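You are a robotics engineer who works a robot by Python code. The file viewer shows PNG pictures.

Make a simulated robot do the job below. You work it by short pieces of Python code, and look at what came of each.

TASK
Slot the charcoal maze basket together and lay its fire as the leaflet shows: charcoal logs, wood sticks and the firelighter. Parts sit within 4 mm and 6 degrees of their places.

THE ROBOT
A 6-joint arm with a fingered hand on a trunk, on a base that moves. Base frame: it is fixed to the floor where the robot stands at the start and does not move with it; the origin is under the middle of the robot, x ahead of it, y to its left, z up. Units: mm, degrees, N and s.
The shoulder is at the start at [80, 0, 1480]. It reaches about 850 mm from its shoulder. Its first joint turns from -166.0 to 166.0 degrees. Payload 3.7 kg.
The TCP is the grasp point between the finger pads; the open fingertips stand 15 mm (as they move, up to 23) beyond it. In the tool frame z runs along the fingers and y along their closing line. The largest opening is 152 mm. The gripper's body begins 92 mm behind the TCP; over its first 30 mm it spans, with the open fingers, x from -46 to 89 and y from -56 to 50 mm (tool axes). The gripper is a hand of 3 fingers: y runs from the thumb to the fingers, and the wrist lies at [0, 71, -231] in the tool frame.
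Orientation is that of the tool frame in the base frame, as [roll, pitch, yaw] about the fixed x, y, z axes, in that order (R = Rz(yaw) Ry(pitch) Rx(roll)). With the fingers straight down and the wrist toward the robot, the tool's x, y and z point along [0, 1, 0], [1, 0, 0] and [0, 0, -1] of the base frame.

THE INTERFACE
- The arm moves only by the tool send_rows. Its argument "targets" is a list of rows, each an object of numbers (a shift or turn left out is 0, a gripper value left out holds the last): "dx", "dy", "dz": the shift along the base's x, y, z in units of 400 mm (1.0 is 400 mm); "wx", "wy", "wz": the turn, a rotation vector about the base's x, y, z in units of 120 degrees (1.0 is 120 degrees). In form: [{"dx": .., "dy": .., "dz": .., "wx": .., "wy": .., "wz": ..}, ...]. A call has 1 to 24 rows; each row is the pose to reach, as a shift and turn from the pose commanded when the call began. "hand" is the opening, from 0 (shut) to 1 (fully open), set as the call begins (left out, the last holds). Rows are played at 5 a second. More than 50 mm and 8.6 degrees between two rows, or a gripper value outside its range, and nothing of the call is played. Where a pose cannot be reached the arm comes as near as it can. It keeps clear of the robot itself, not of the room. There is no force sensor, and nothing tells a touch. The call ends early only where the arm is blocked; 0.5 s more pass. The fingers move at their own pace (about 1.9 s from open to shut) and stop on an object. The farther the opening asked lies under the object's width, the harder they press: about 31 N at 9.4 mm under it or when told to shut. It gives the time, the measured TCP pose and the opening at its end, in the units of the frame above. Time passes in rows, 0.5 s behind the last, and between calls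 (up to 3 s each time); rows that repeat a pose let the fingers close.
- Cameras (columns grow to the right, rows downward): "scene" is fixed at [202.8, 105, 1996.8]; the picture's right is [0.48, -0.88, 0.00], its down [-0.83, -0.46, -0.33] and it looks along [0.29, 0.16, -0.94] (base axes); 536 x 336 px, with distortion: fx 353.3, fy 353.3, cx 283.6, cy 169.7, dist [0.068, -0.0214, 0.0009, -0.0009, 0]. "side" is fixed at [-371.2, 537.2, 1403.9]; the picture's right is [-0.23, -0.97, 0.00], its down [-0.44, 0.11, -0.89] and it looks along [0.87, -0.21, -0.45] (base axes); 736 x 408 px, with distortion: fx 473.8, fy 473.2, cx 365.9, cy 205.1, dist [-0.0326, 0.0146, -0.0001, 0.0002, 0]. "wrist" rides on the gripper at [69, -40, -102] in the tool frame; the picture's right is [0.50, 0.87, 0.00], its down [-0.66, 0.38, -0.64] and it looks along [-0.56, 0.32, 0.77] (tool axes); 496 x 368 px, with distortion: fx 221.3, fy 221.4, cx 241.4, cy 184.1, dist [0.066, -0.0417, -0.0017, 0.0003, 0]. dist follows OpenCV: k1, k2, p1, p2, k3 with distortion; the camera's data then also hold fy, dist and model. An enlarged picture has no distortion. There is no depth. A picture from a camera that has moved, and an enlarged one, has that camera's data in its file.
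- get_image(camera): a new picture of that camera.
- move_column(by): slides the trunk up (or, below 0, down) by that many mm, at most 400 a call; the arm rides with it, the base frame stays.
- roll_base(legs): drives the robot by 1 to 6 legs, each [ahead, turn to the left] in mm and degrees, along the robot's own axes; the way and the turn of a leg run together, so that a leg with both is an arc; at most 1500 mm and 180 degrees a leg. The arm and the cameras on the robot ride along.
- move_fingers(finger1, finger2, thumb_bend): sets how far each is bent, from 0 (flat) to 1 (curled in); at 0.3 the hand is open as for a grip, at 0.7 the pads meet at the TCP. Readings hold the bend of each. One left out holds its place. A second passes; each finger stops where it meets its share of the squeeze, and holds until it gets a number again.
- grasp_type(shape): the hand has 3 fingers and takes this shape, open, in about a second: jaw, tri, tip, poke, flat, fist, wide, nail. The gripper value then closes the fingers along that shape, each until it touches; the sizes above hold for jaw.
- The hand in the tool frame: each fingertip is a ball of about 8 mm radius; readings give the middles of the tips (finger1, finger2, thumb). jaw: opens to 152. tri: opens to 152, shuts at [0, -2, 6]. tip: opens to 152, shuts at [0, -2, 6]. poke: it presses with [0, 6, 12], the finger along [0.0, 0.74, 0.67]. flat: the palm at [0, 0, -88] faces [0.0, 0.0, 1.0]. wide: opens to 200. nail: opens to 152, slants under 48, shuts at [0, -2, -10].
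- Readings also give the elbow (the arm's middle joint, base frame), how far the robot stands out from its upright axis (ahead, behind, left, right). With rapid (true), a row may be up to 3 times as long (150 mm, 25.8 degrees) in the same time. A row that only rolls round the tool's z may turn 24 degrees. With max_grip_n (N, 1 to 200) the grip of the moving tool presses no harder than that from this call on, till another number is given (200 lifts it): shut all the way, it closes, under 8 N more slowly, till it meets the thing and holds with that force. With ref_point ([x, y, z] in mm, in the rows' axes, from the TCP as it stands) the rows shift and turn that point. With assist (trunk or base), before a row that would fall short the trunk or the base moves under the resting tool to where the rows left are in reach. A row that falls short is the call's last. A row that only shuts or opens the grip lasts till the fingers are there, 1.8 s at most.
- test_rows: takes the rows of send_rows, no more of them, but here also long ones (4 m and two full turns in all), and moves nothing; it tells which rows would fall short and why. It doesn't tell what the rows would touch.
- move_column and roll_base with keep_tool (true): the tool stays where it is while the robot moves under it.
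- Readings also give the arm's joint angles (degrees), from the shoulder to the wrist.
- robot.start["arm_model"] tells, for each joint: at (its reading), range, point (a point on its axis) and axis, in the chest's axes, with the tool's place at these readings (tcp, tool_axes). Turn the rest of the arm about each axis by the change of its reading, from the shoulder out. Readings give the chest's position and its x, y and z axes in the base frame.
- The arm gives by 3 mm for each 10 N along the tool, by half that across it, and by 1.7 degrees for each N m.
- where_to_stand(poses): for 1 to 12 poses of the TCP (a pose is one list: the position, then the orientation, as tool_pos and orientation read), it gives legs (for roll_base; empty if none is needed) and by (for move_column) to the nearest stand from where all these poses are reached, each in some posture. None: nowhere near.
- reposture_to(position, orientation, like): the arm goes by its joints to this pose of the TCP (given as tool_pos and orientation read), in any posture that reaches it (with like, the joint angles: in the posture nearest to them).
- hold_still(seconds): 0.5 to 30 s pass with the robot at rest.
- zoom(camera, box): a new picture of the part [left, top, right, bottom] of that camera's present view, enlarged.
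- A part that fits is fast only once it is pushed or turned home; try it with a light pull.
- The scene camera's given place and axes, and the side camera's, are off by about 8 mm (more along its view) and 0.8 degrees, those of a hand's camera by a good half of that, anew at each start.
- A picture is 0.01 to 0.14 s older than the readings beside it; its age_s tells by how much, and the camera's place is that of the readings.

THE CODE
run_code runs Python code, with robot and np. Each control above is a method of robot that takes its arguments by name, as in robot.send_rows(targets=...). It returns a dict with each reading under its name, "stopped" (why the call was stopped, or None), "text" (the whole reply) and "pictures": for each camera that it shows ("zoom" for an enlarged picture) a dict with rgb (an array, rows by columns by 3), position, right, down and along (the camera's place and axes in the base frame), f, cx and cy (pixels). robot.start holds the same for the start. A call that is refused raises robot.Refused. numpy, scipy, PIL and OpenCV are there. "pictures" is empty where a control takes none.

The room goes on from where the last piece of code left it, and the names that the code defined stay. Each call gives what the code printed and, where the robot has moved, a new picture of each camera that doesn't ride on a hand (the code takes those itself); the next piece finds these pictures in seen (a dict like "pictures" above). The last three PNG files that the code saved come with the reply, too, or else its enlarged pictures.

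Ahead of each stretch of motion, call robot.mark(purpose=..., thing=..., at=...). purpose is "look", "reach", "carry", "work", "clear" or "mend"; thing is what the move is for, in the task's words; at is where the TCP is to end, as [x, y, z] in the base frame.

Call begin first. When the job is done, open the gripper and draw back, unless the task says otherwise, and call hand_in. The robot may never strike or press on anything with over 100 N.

Request:
begin()

```text
The code runs in /workdir/runs/start0.
time: 0.0
tool_pos: [209.7, -465.4, 1027.0]
orientation: [179.9, 0.0, 89.9]
width: 152.0
shape: jaw
bend: [0.3, 0.3, 0.3]
fingertips: [[72.4, 41.6, 6.5], [-73.1, 41.8, 6.4], [0.4, -84.1, 5.0]]
joint angles: [66.8, 39.3, 0.0, 62.7, -40.3, -114.1, -79.8]
elbow: [177.2, -225.7, 1237.5]
trunk travel left (down, up): [-840.0, 0.0]
robot x, y, heading: [3.1, 0.3, 0.2]
stands out: [335.0, 268.0, 304.0, 551.0]
chest position: [1.1, -0.8, 1479.7]
chest axes: [[1.0, 0.0, 0.0], [0.0, 1.0, 0.0002], [0.0, -0.0002, 1.0]]
at 0 s; pictures: scene, side
```

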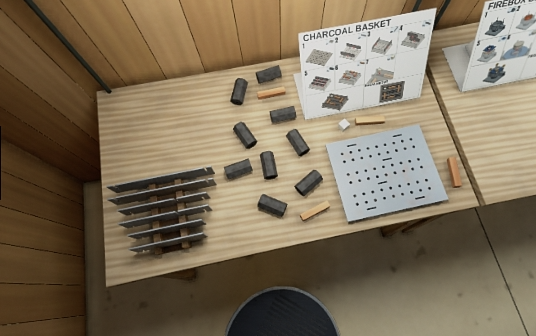

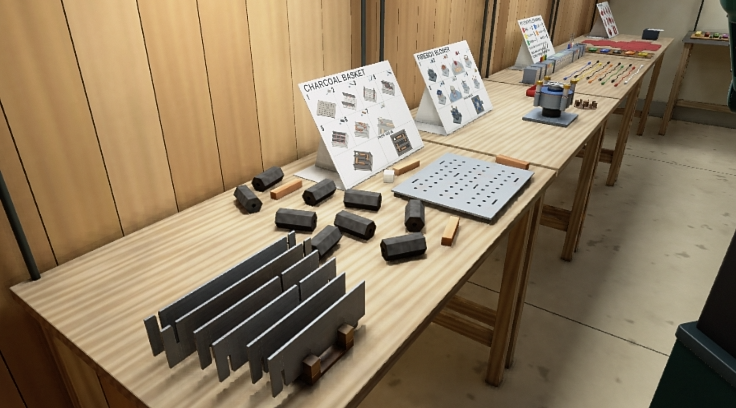

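```python
from PIL import Image
import cv2, json
print({k:v for k,v in robot.start.items() if k not in('pictures',)})
def save(p,name,scale=1):
    im=Image.fromarray(p['rgb'])
    if scale!=1: im=im.resize((int(im.width*scale),int(im.height*scale)),Image.LANCZOS)
    im.save(name)
r=robot.zoom(camera='scene',box=[292,5,442,125]); z=r['pictures']['zoom']; print(z['rgb'].shape,{k:v for k,v in z.items() if k!='rgb'}); save(z,'a.png')
r=robot.zoom(camera='side',box=[290,55,430,195]); z=r['pictures']['zoom']; print(z['rgb'].shape); save(z,'b.png')
```

```text
{'stopped': None, 'text': 'time: 0.0\ntool_pos: [209.7, -465.4, 1027.0]\norientation: [179.9, 0.0, 89.9]\nwidth: 152.0\nshape: jaw\nbend: [0.3, 0.3, 0.3]\nfingertips: [[72.4, 41.6, 6.5], [-73.1, 41.8, 6.4], [0.4, -84.1, 5.0]]\njoint angles: [66.8, 39.3, 0.0, 62.7, -40.3, -114.1, -79.8]\nelbow: [177.2, -225.7, 1237.5]\ntrunk travel left (down, up): [-840.0, 0.0]\nrobot x, y, heading: [3.1, 0.3, 0.2]\nstands out: [335.0, 268.0, 304.0, 551.0]\nchest position: [1.1, -0.8, 1479.7]\nchest axes: [[1.0, 0.0, 0.0], [0.0, 1.0, 0.0002], [0.0, -0.0002, 1.0]]', 'time': 0.0, 'tool_pos': [209.7, -465.4, 1027.0], 'orientation': [179.9, 0.0, 89.9], 'width': 152.0, 'shape': 'jaw', 'bend': [0.3, 0.3, 0.3], 'fingertips': [[72.4, 41.6, 6.5], [-73.1, 41.8, 6.4], [0.4, -84.1, 5.0]], 'joint angles': [66.8, 39.3, 0.0, 62.7, -40.3, -114.1, -79.8], 'elbow': [177.2, -225.7, 1237.5], 'trunk travel left (down, up)': [-840.0, 0.0], 'robot x, y, heading': [3.1, 0.3, 0.2], 'stands out': [335.0, 268.0, 304.0, 551.0], 'chest position': [1.1, -0.8, 1479.7], 'chest axes': [[1.0, 0.0, 0.0], [0.0, 1.0, 0.0002], [0.0, -0.0002, 1.0]], 'arm_model': {'at': [66.76, 39.31, 0.0, 62.73, -40.29, -114.07, -79.8], 'range': [[-164.0, 164.0], [-66.0, 124.0], [0.0, 0.0],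 [2.0, 147.0], [-164.0, 164.0], [-115.0, 55.0], [-172.0, 172.0]], 'point': [[80.0, 0.3, 98.3], [80.0, 0.2, 0.1], [105.6, -59.4, -79.2], [176.0, -223.4, -241.8], [211.2, -305.4, -258.6], [279.9, -465.3, -221.5], [234.9, -465.3, -275.1]], 'axis': [[0.0, -0.0002, -1.0], [-0.9188, -0.3946, 0.0001], [0.0, 0.0, 0.0], [-0.9188, -0.3946, 0.0001], [0.3859, -0.8986, 0.2087], [-0.7541, -0.177, 0.6325], [-0.6427, 0.0, -0.7662]], 'slides': [False, False, False, False, False, False, False], 'tcp': [209.3, -465.3, -452.0], 'tool_axes': [[0.0001, 1.0, -0.0001], [1.0, -0.0001, 0.0002], [0.0002, -0.0001, -1.0]]}}
(332, 536, 3) {'position': array([ 202.8,  105. , 1996.8]), 'right': array([ 0.4825, -0.8759,  0.    ]), 'down': array([-0.8267, -0.4554, -0.3305]), 'along': array([ 0.2895,  0.1595, -0.9438]), 'f': 989.2, 'cx': 37.0, 'cy': 455.7, 'age_s': 0.095}
(410, 736, 3)
at 0 s; pictures: a.png, b.png
```

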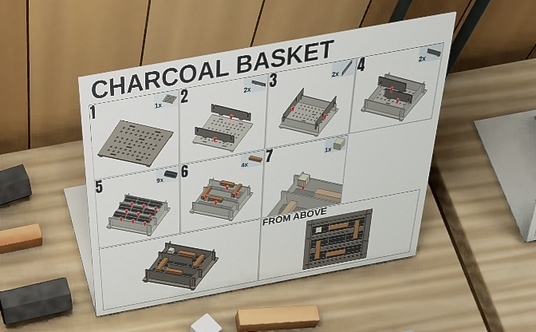

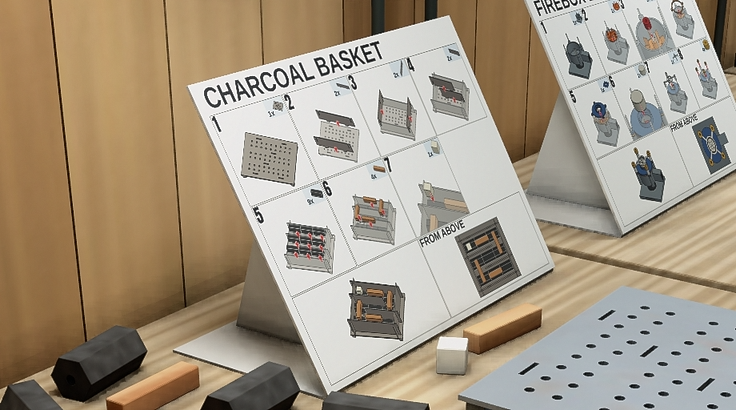

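```python
def zm(cam,box):
    return robot.zoom(camera=cam,box=box)['pictures']['zoom']
z=zm('scene',[300,25,380,75]); save(z,'a.png',2.5)
z=zm('scene',[355,15,435,65]); save(z,'b.png',2.5)
z=zm('scene',[300,60,385,115]); save(z,'c.png',2.5)
```

```text
at 0 s; pictures: a.png, b.png, c.png
```

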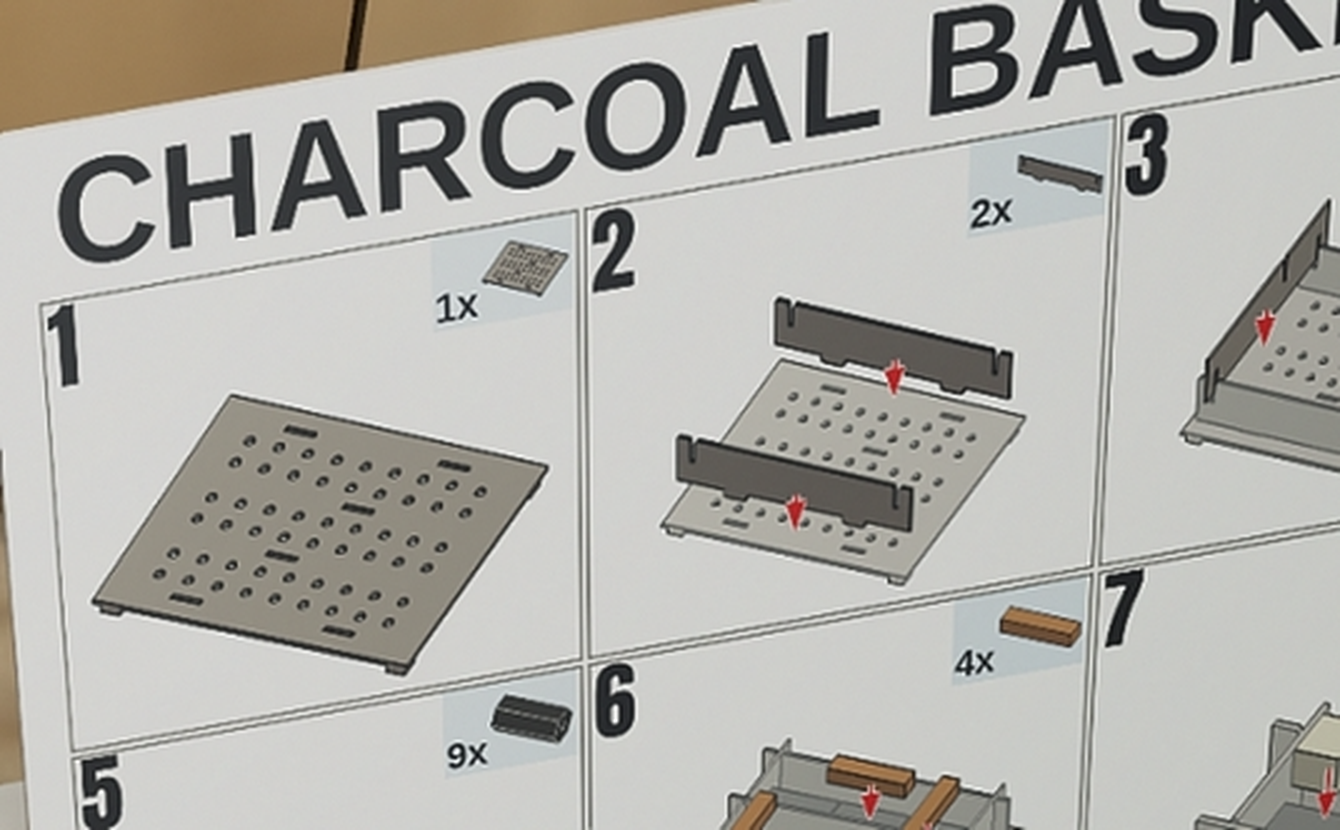

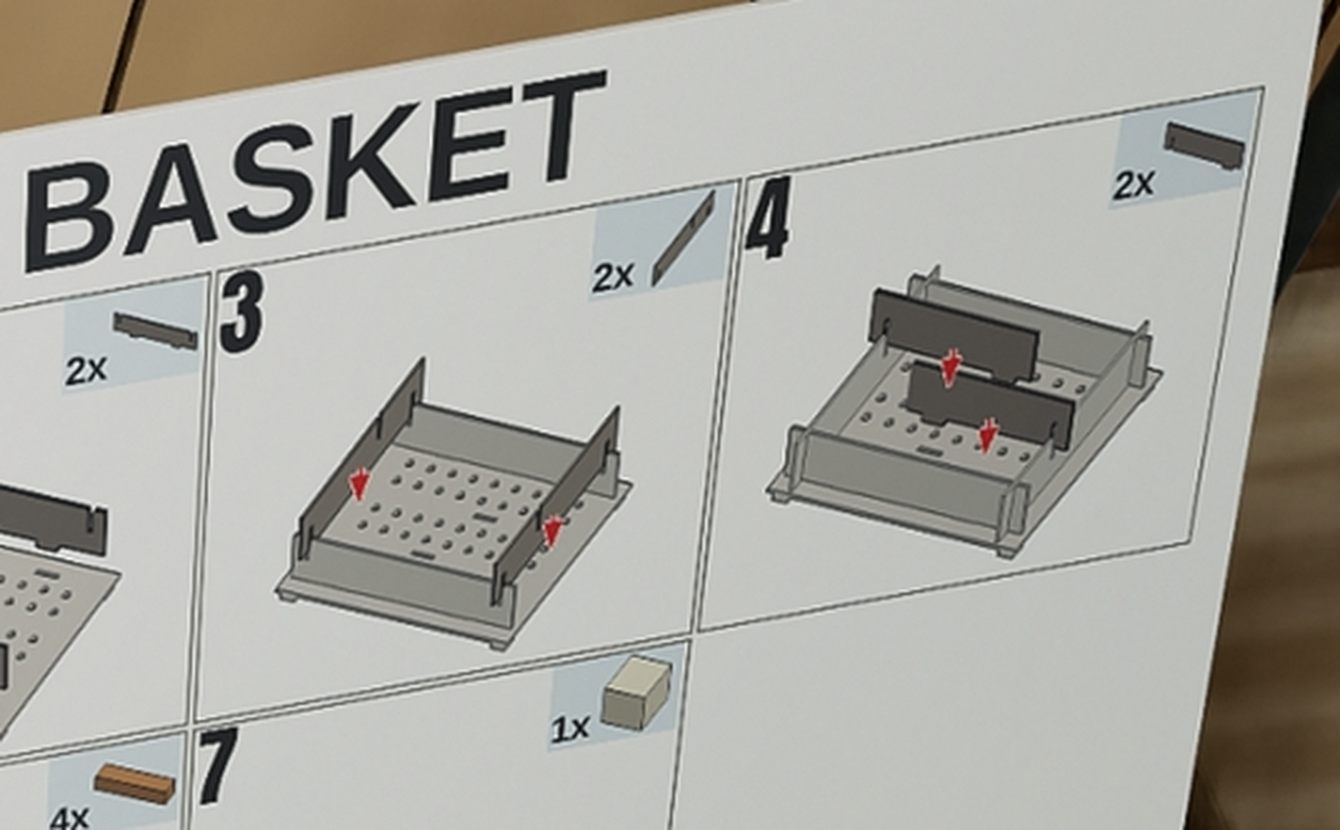

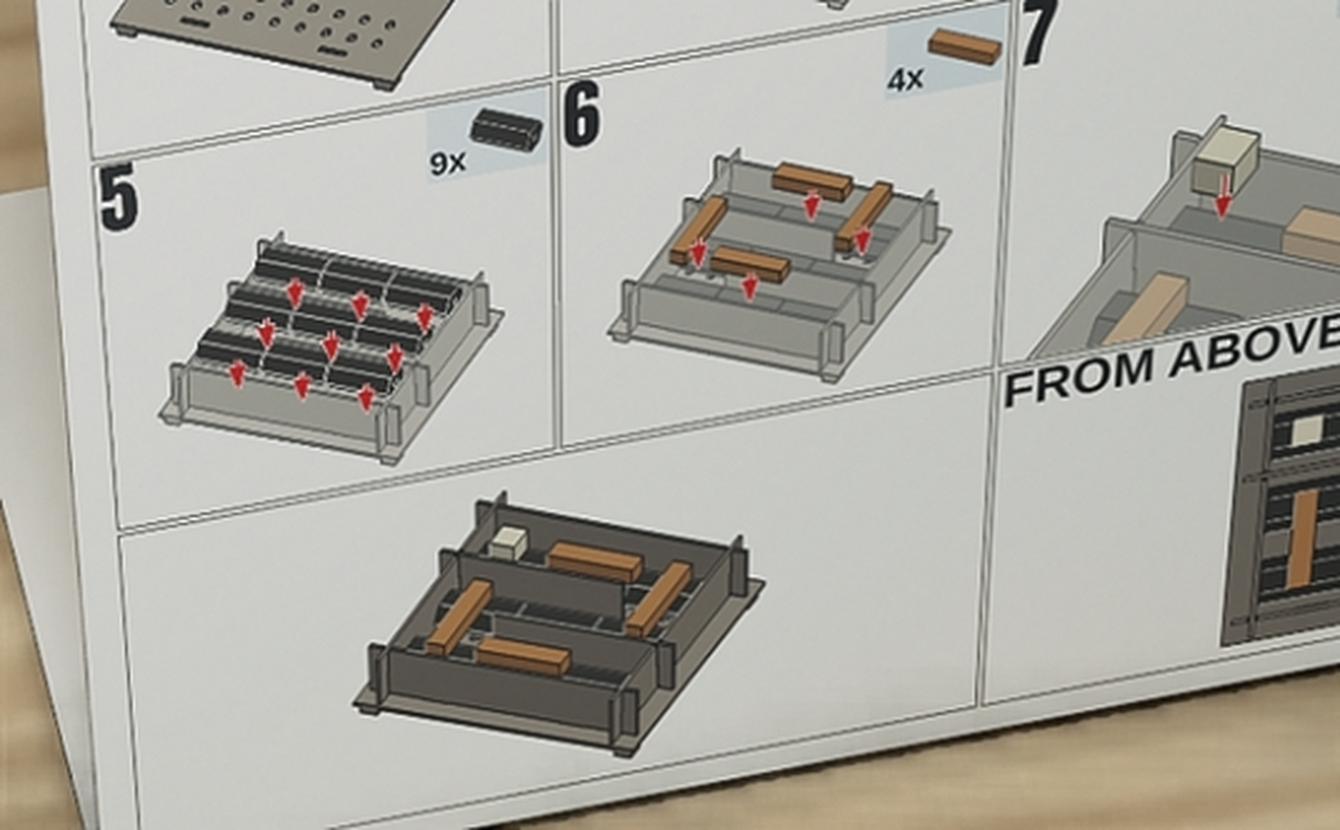

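```python
z=zm('scene',[355,60,430,110]); save(z,'a.png',2.5)
z=zm('side',[305,75,405,130]); save(z,'b.png',2)
z=zm('side',[325,115,425,175]); save(z,'c.png',2)
```

```text
at 0 s; pictures: a.png, b.png, c.png
```

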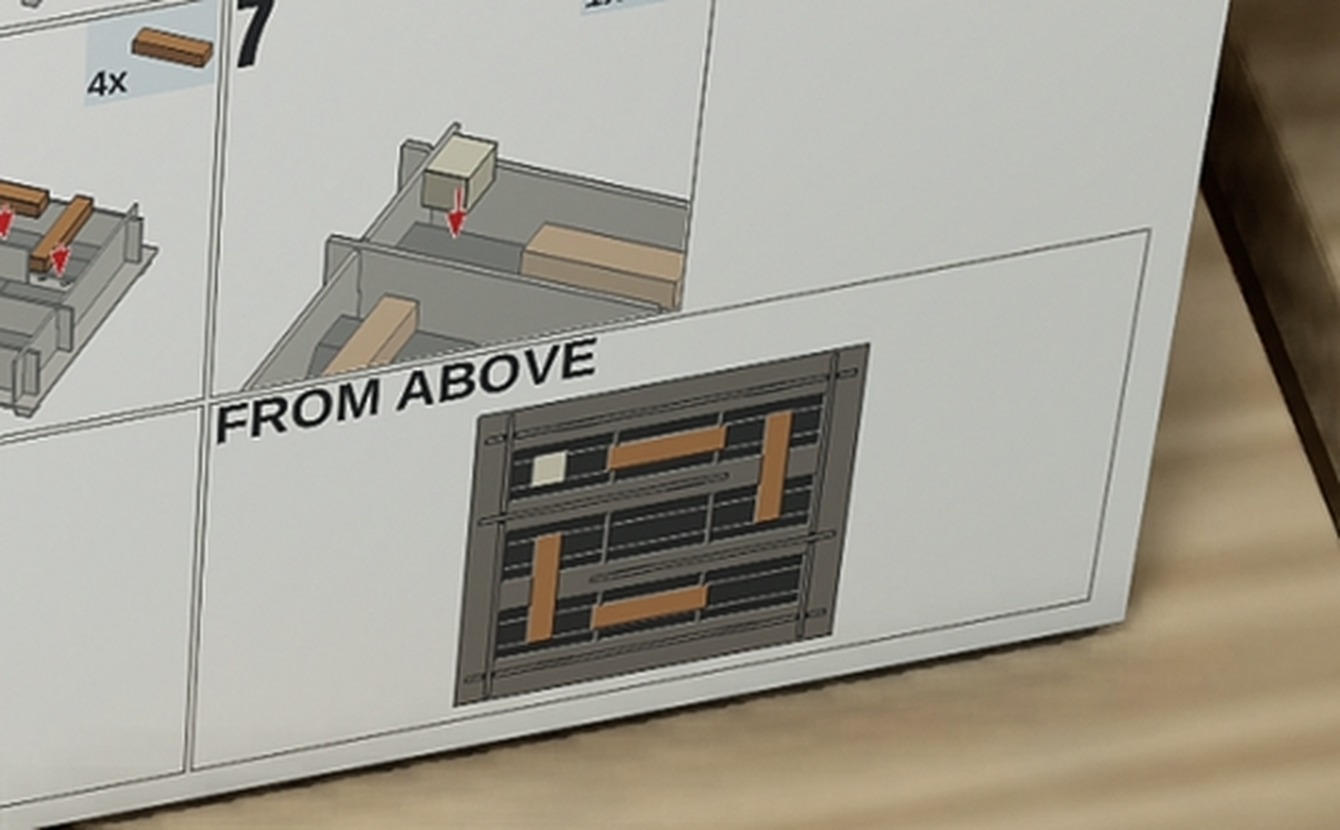

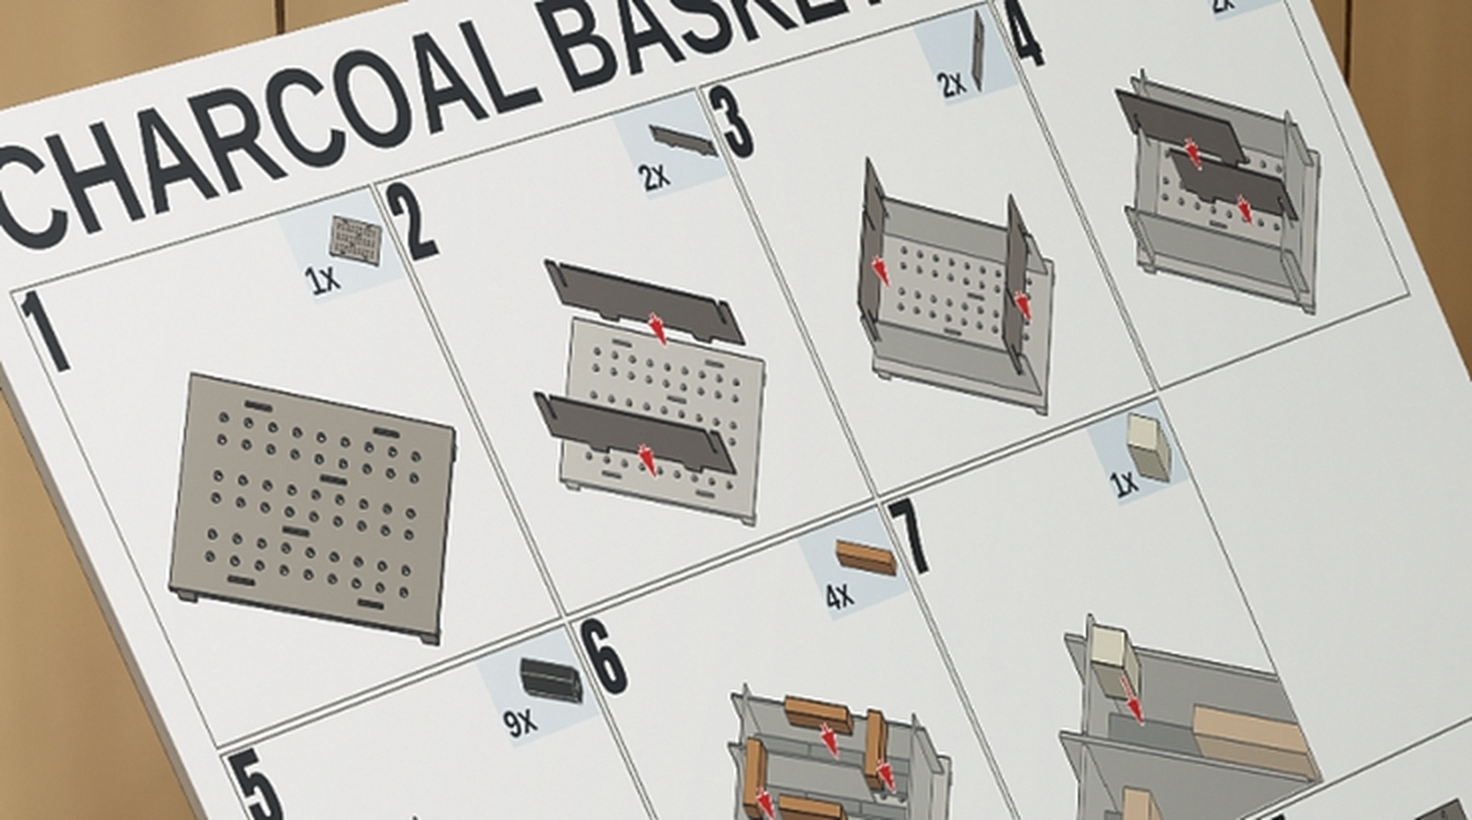

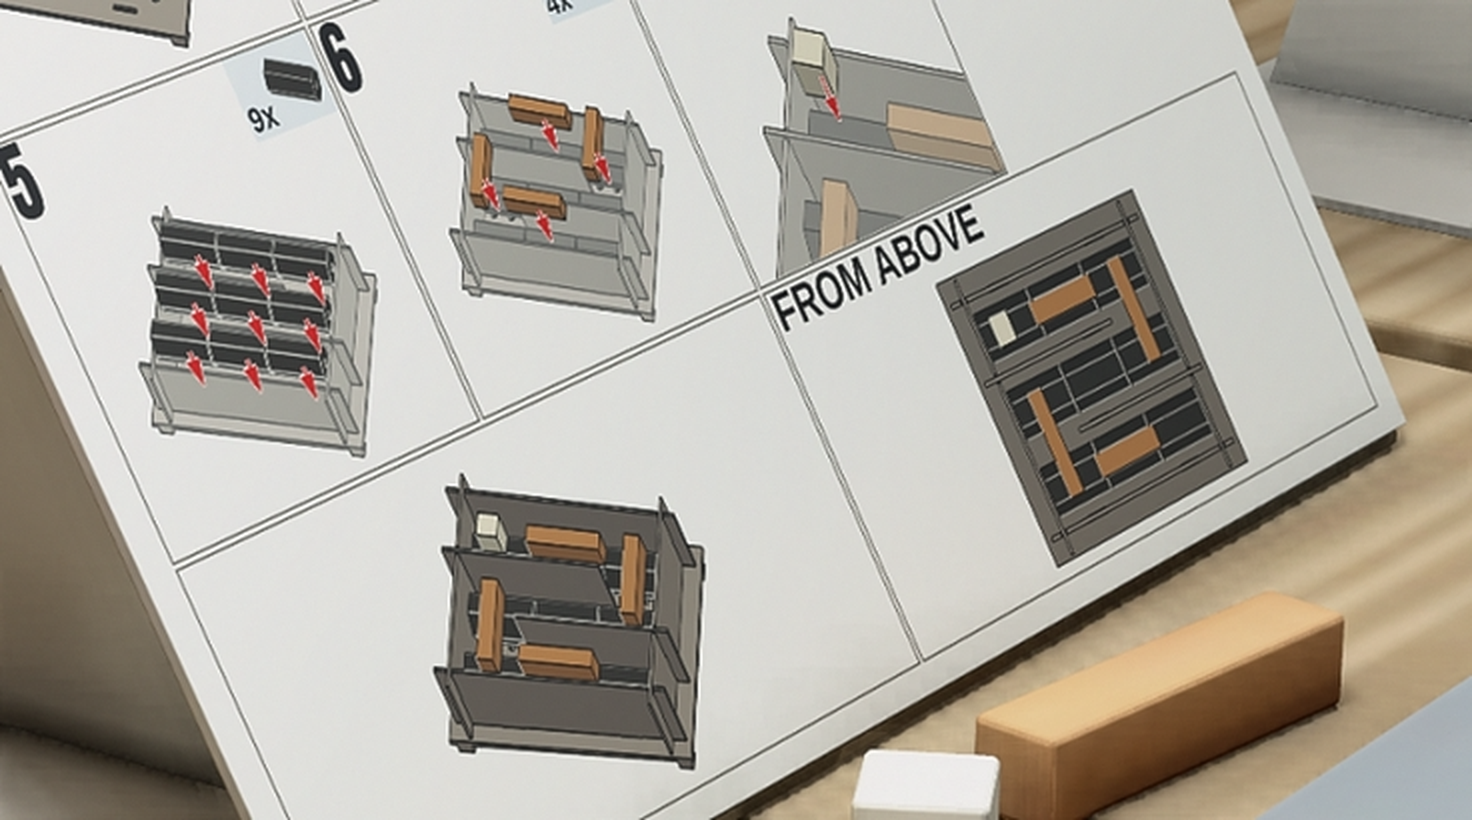

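```python
Z={}
Z['rack_s']=zm('scene',[95,160,235,260]); save(Z['rack_s'],'a.png',2.5)
Z['rack_d']=zm('side',[130,220,380,405]); save(Z['rack_d'],'b.png',2)
Z['base_s']=zm('scene',[315,115,475,230]); save(Z['base_s'],'c.png',2.5)
```

```text
at 0 s; pictures: a.png, b.png, c.png
```

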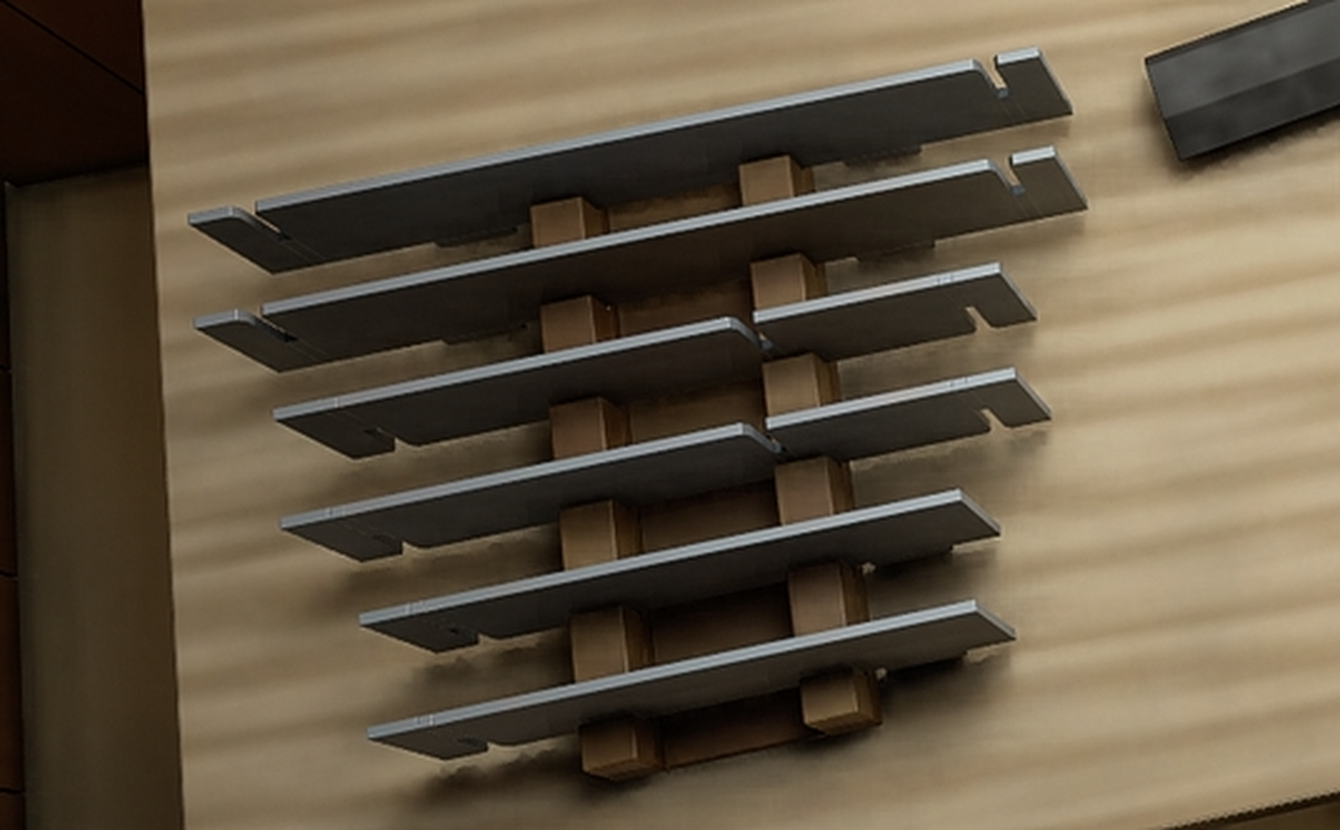

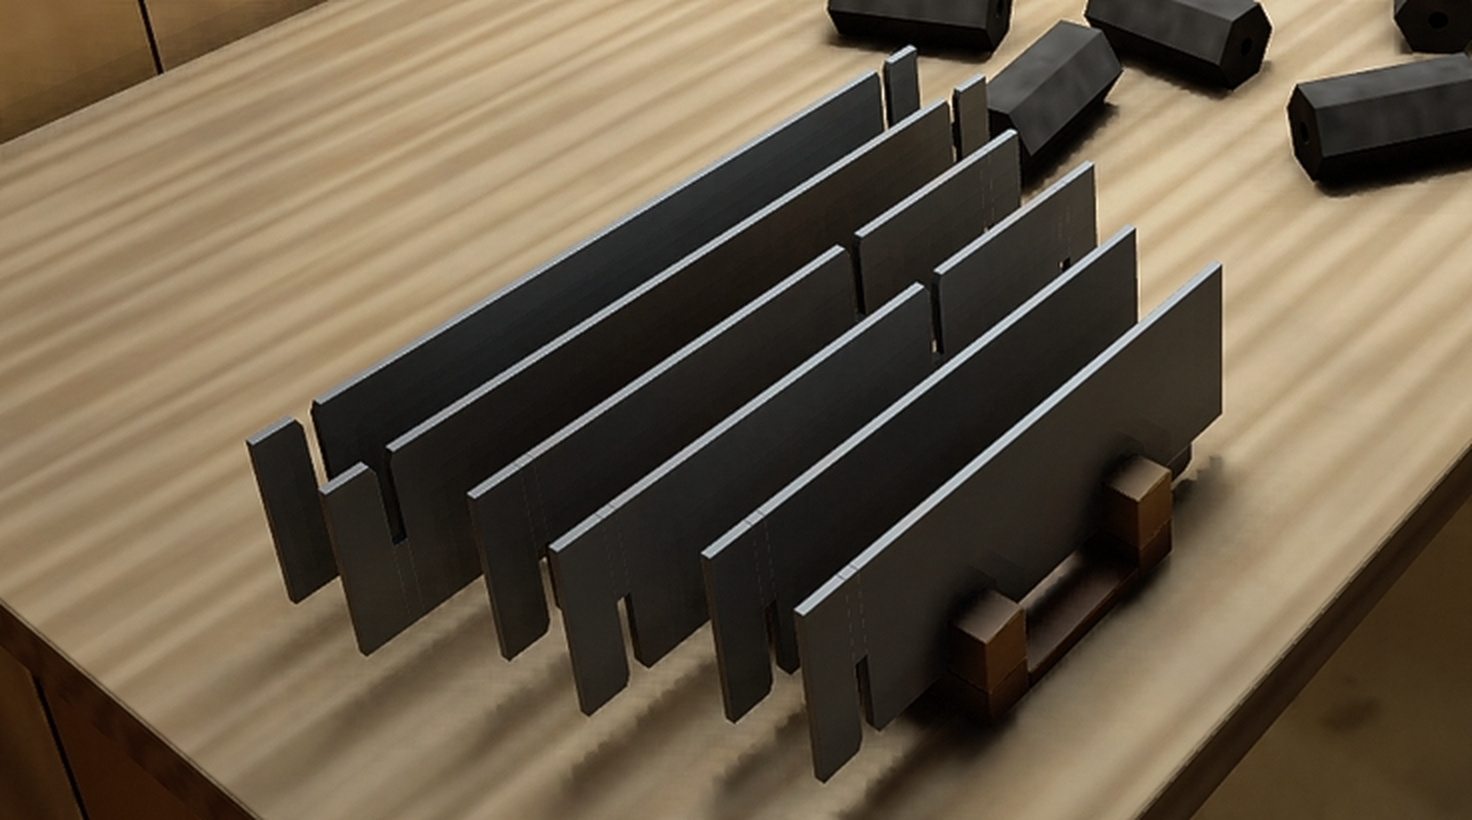

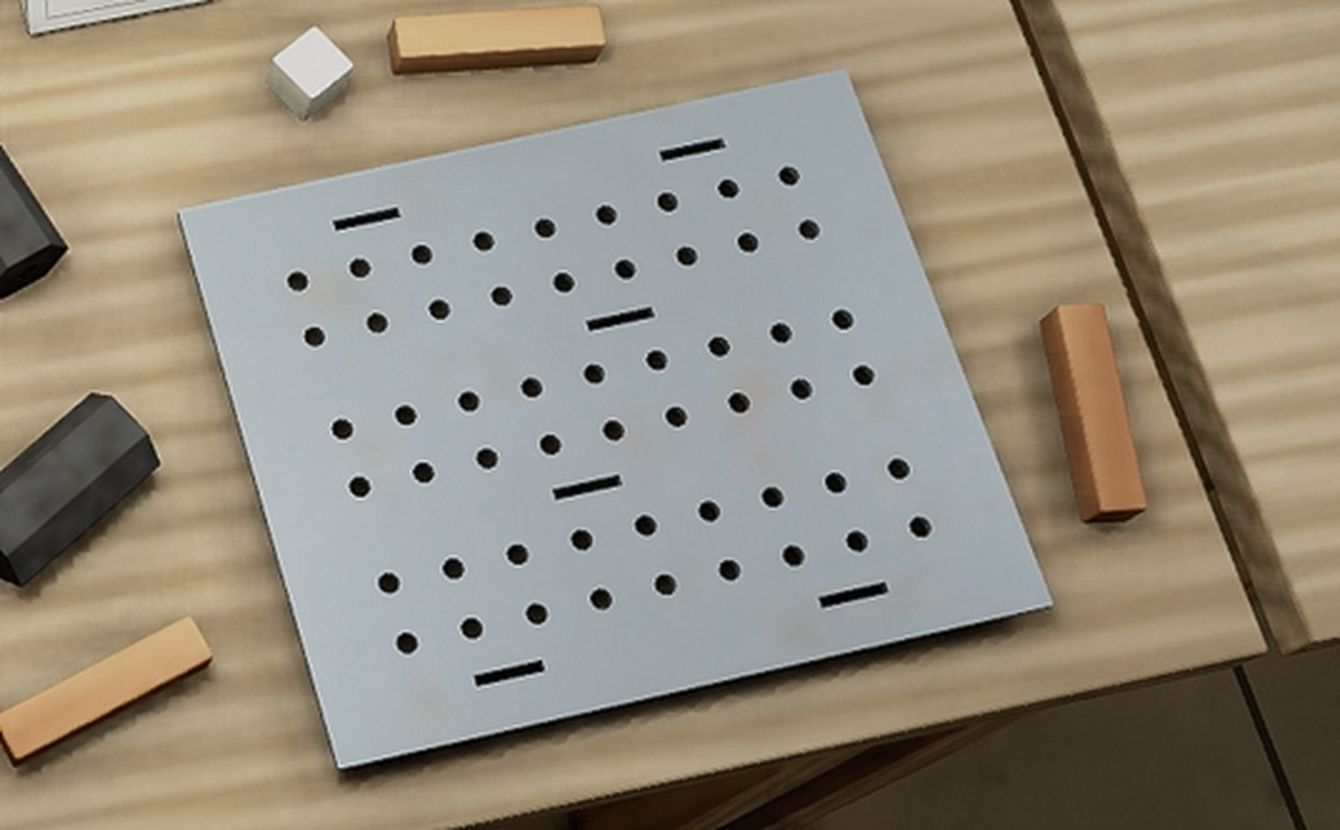

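```python
Z['base_d']=zm('side',[385,145,545,230]); save(Z['base_d'],'a.png',2)
Z['logs_s']=zm('scene',[215,60,345,150]); save(Z['logs_s'],'b.png',2.5)
Z['logs_d']=zm('side',[225,155,465,275]); save(Z['logs_d'],'c.png',2)
for k,v in Z.items(): print(k,{a:b for a,b in v.items() if a!='rgb'})
print(robot.start.keys())
P0={c:robot.get_image(camera=c)['pictures'][c] for c in('scene','side','wrist')}
for k,v in P0.items(): print(k,{a:b for a,b in v.items() if a!='rgb'})
```

```text
rack_s {'position': array([ 202.8,  105. , 1996.8]), 'right': array([ 0.4825, -0.8759,  0.    ]), 'down': array([-0.8267, -0.4554, -0.3305]), 'along': array([ 0.2895,  0.1595, -0.9438]), 'f': 1178.9, 'cx': 657.4, 'cy': 32.3, 'age_s': 0.095}
rack_d {'position': array([-371.2,  537.2, 1403.9]), 'right': array([-0.2343, -0.9722,  0.    ]), 'down': array([-0.4399,  0.106 , -0.8918]), 'along': array([ 0.867 , -0.209 , -0.4525]), 'f': 1034.4, 'cx': 612.9, 'cy': -32.7, 'age_s': 0.121}
base_s {'position': array([ 202.8,  105. , 1996.8]), 'right': array([ 0.4825, -0.8759,  0.    ]), 'down': array([-0.8267, -0.4554, -0.3305]), 'along': array([ 0.2895,  0.1595, -0.9438]), 'f': 1021.5, 'cx': -49.6, 'cy': 157.8, 'age_s': 0.095}
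base_d {'position': array([-371.2,  537.2, 1403.9]), 'right': array([-0.2343, -0.9722,  0.    ]), 'down': array([-0.4399,  0.106 , -0.8918]), 'along': array([ 0.867 , -0.209 , -0.4525]), 'f': 2167.8, 'cx': -87.3, 'cy': 285.7, 'age_s': 0.121}
logs_s {'position': array([ 202.8,  105. , 1996.8]), 'right': array([ 0.4825, -0.8759,  0.    ]), 'down': array([-0.8267, -0.4554, -0.3305]), 'along': array([ 0.2895,  0.1595, -0.9438]), 'f': 1309.9, 'cx': 281.1, 'cy': 404.5, 'age_s': 0.095}
logs_d {'position': array([-371.2,  537.2, 1403.9]), 'right': array([-0.2343, -0.9722,  0.    ]), 'down': array([-0.4399,  0.106 , -0.8918]), 'along': array([ 0.867 , -0.209 , -0.4525]), 'f': 1448.9, 'cx': 432.3, 'cy': 174.3, 'age_s': 0.121}
dict_keys(['stopped', 'text', 'time', 'tool_pos', 'orientation', 'width', 'shape', 'bend', 'fingertips', 'joint angles', 'elbow', 'trunk travel left (down, up)', 'robot x, y, heading', 'stands out', 'chest position', 'chest axes', 'pictures', 'arm_model'])
scene {'position': array([ 202.8,  105. , 1996.8]), 'right': array([ 0.4825, -0.8759,  0.    ]), 'down': array([-0.8267, -0.4554, -0.3305]), 'along': array([ 0.2895,  0.1595, -0.9438]), 'f': 353.3, 'cx': 283.6, 'cy': 169.7, 'fy': 353.3, 'dist': array([ 0.068 , -0.0214,  0.0009, -0.0009,  0.    ]), 'model': 'radial', 'age_s': 0.095}
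side {'position': array([-371.2,  537.2, 1403.9]), 'right': array([-0.2343, -0.9722,  0.    ]), 'down': array([-0.4399,  0.106 , -0.8918]), 'along': array([ 0.867 , -0.209 , -0.4525]), 'f': 473.8, 'cx': 365.9, 'cy': 205.1, 'fy': 473.2, 'dist': array([-0.0326,  0.0146, -0.0001,  0.0002,  0.    ]), 'model': 'radial', 'age_s': 0.121}
wrist {'position': array([ 168.4, -396. , 1130.2]), 'right': array([ 0.8658,  0.5004, -0.    ]), 'down': array([ 0.3829, -0.6626,  0.6437]), 'along': array([ 0.3221, -0.5573, -0.7653]), 'f': 221.3, 'cx': 241.4, 'cy': 184.1, 'fy': 221.4, 'dist': array([ 0.066 , -0.0417, -0.0017,  0.0003,  0.    ]), 'model': 'radial', 'age_s': 0.054}
at 0 s; pictures: a.png, b.png, c.png
```

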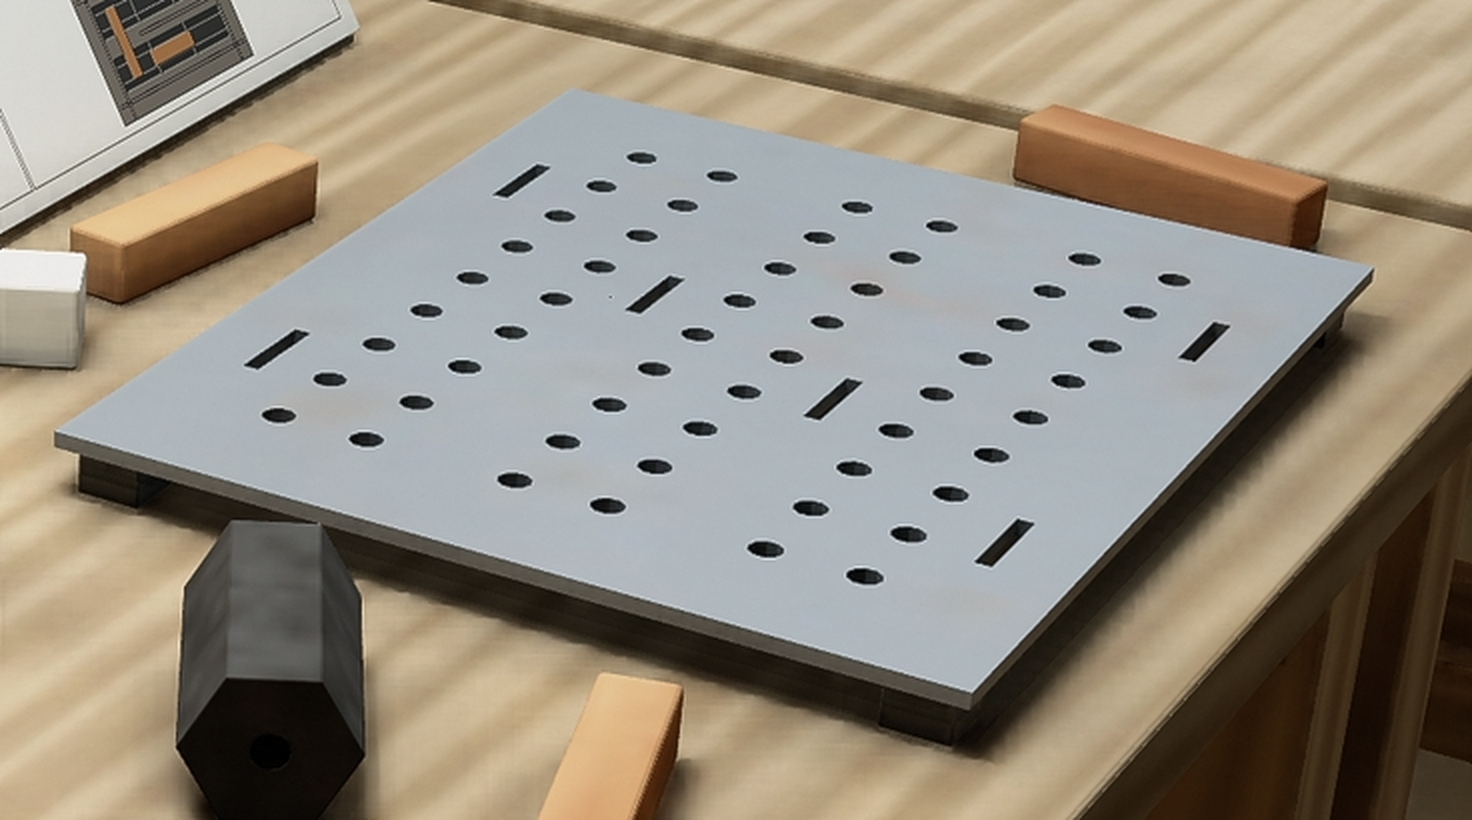

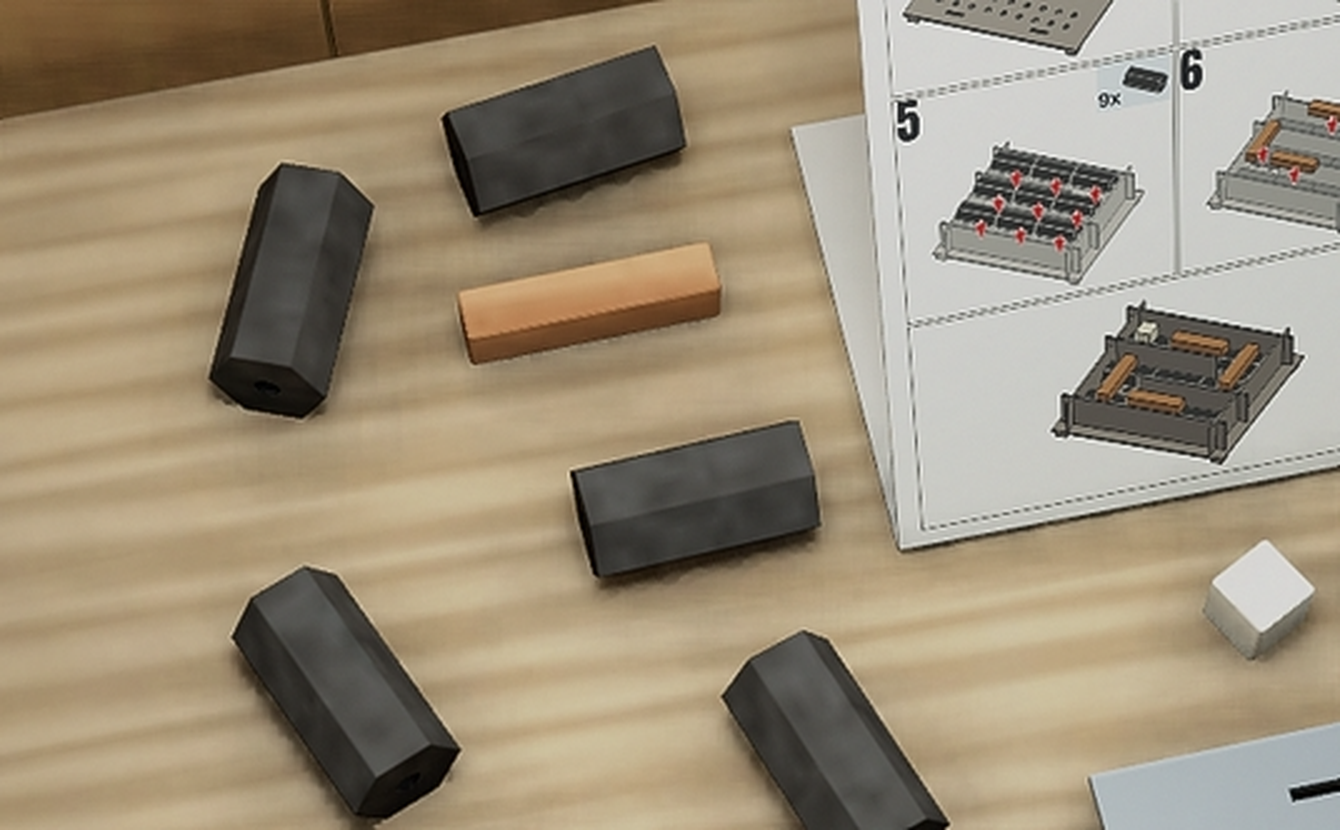

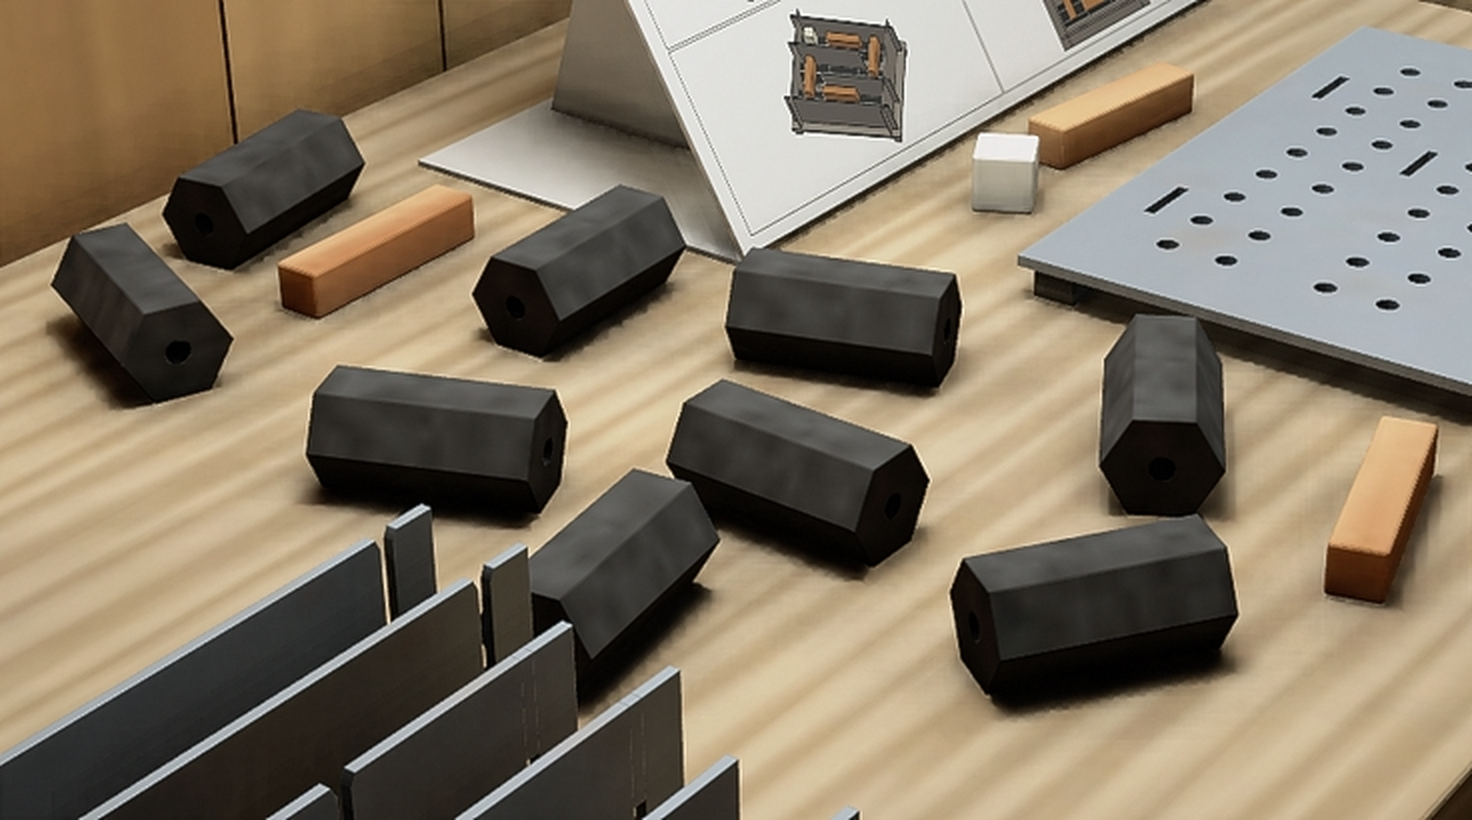

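```python
from scipy.spatial.transform import Rotation as Rot
from scipy.optimize import least_squares
np.set_printoptions(precision=1,suppress=True,linewidth=160)
def ray(p,uv,s=1):
    u=(uv[0]+.5)/s-.5; v=(uv[1]+.5)/s-.5
    if 'dist' in p:
        K=np.array([[p['f'],0,p['cx']],[0,p.get('fy',p['f']),p['cy']],[0,0,1]])
        x,y=cv2.undistortPoints(np.array([[[u,v]]],float),K,np.array(p['dist']))[0,0]
    else: x=(u-p['cx'])/p['f']; y=(v-p['cy'])/p['f']
    d=x*p['right']+y*p['down']+p['along']
    return np.array(p['position'],float),d/np.linalg.norm(d)
def tri(rays):
    A=np.zeros((3,3));b=np.zeros(3)
    for o,d in rays:
        M=np.eye(3)-np.outer(d,d);A+=M;b+=M@o
    X=np.linalg.solve(A,b)
    return X,[np.linalg.norm(np.cross(X-o,d)) for o,d in rays]
def onz(r,z):
    o,d=r; return o+d*(z-o[2])/d[2]
pairs={'b_FL':(('base_s',(179,212),2.5),('base_d',(55,431),2)),
'b_FR':(('base_s',(846,70),2.5),('base_d',(574,89),2)),
'b_NR':(('base_s',(1052,604),2.5),('base_d',(1374,269),2)),
'b_NL':(('base_s',(339,767),2.5),('base_d',(972,693),2)),
'p1L':(('rack_s',(188,218),2.5),('rack_d',(249,443),2)),
'p1R':(('rack_s',(1037,50),2.5),('rack_d',(913,48),2)),
'p2L':(('rack_s',(194,322),2.5),('rack_d',(322,490),2)),
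'p2R':(('rack_s',(1052,150),2.5),('rack_d',(982,76),2)),
'p3L':(('rack_s',(273,412),2.5),('rack_d',(471,496),2)),
'p3R':(('rack_s',(998,266),2.5),('rack_d',(1013,131),2)),
'p4L':(('rack_s',(279,522),2.5),('rack_d',(553,549),2)),
'p4R':(('rack_s',(1013,371),2.5),('rack_d',(1091,163),2)),
'p5L':(('rack_s',(360,618),2.5),('rack_d',(706,557),2)),
'p5R':(('rack_s',(960,492),2.5),('rack_d',(1132,228),2)),
'p6L':(('rack_s',(368,732),2.5),('rack_d',(799,611),2)),
'p6R':(('rack_s',(974,603),2.5),('rack_d',(1218,264),2)),
'p6Lb':(('rack_s',(444,759),2.5),('rack_d',(824,782),2)),
'p1Lb':(('rack_s',(272,272),2.5),('rack_d',(295,603),2)),
}
T={}
for k,v in pairs.items():
    X,e=tri([ray(Z[n],uv,s) for n,uv,s in v]);T[k]=X; print(k,X,np.round(e,1))
for a,b in [('b_FL','b_FR'),('b_NL','b_NR'),('b_FL','b_NL'),('b_FR','b_NR')]+[(f'p{i}L',f'p{i}R') for i in range(1,7)]:
    d=T[b]-T[a]; print(a,b,np.linalg.norm(d).round(1),np.degrees(np.arctan2(d[1],d[0])).round(1))
save(P0['wrist'],'a.png',2)
```

```text
b_FL [694.1 212.8 884.3] [0.9 0.9]
b_FR [916.8 -35.8 883.9] [1.3 1.3]
b_NR [ 712.9 -215.5  883.7] [1.8 1.8]
b_NL [491.   32.5 884.3] [1. 1.]
p1L [216.5 725.5 951.3] [1.9 1.9]
p1R [423.7 487.5 951. ] [1. 1.]
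p2L [186.  698.5 952.2] [1.7 1.7]
p2R [393.  461.2 950.8] [1. 1.]
p3L [173.  652.8 951.6] [1.8 1.8]
p3R [345.6 454.5 951.2] [0.7 0.7]
p4L [141.9 626.2 952.1] [1.6 1.6]
p4R [314.9 428.  951.2] [0.9 0.9]
p5L [128.3 580.8 951.3] [1.4 1.4]
p5R [268.3 420.7 950.4] [0.9 0.9]
p6L [ 97.9 554.2 952.4] [1. 1.]
p6R [237.4 394.4 951.1] [0.8 0.8]
p6Lb [ 96.4 553.3 882.8] [1.3 1.3]
p1Lb [215.7 724.4 881.7] [1.8 1.8]
b_FL b_FR 333.8 -48.1
b_NL b_NR 332.8 -48.2
b_FL b_NL 271.6 -138.4
b_FR b_NR 271.8 -138.6
p1L p1R 315.5 -49.0
p2L p2R 314.9 -48.9
p3L p3R 262.9 -49.0
p4L p4R 263.1 -48.9
p5L p5R 212.7 -48.8
p6L p6R 212.1 -48.9
at 0 s; pictures: a.png
```

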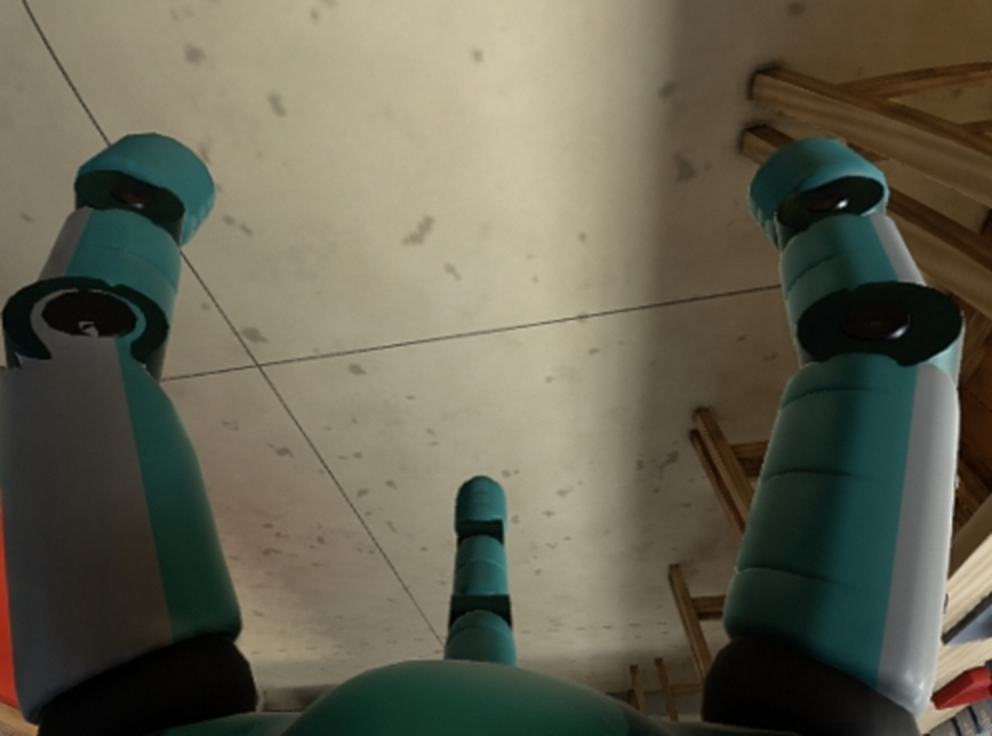

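```python
Z['logs_s2']=zm('scene',[215,140,345,230]); save(Z['logs_s2'],'a.png',2.5)
# rectify leaflet top view
z=zm('scene',[368,74,416,108]); Z['top_s']=z; save(z,'b.png',2.5)
z=zm('side',[383,124,419,158]); Z['top_d']=z; save(z,'c.png',2)
print(Z['top_s']['f'],Z['top_d']['f'])
```

```text
3457.4 5693.1
at 0 s; pictures: a.png, b.png, c.png
```

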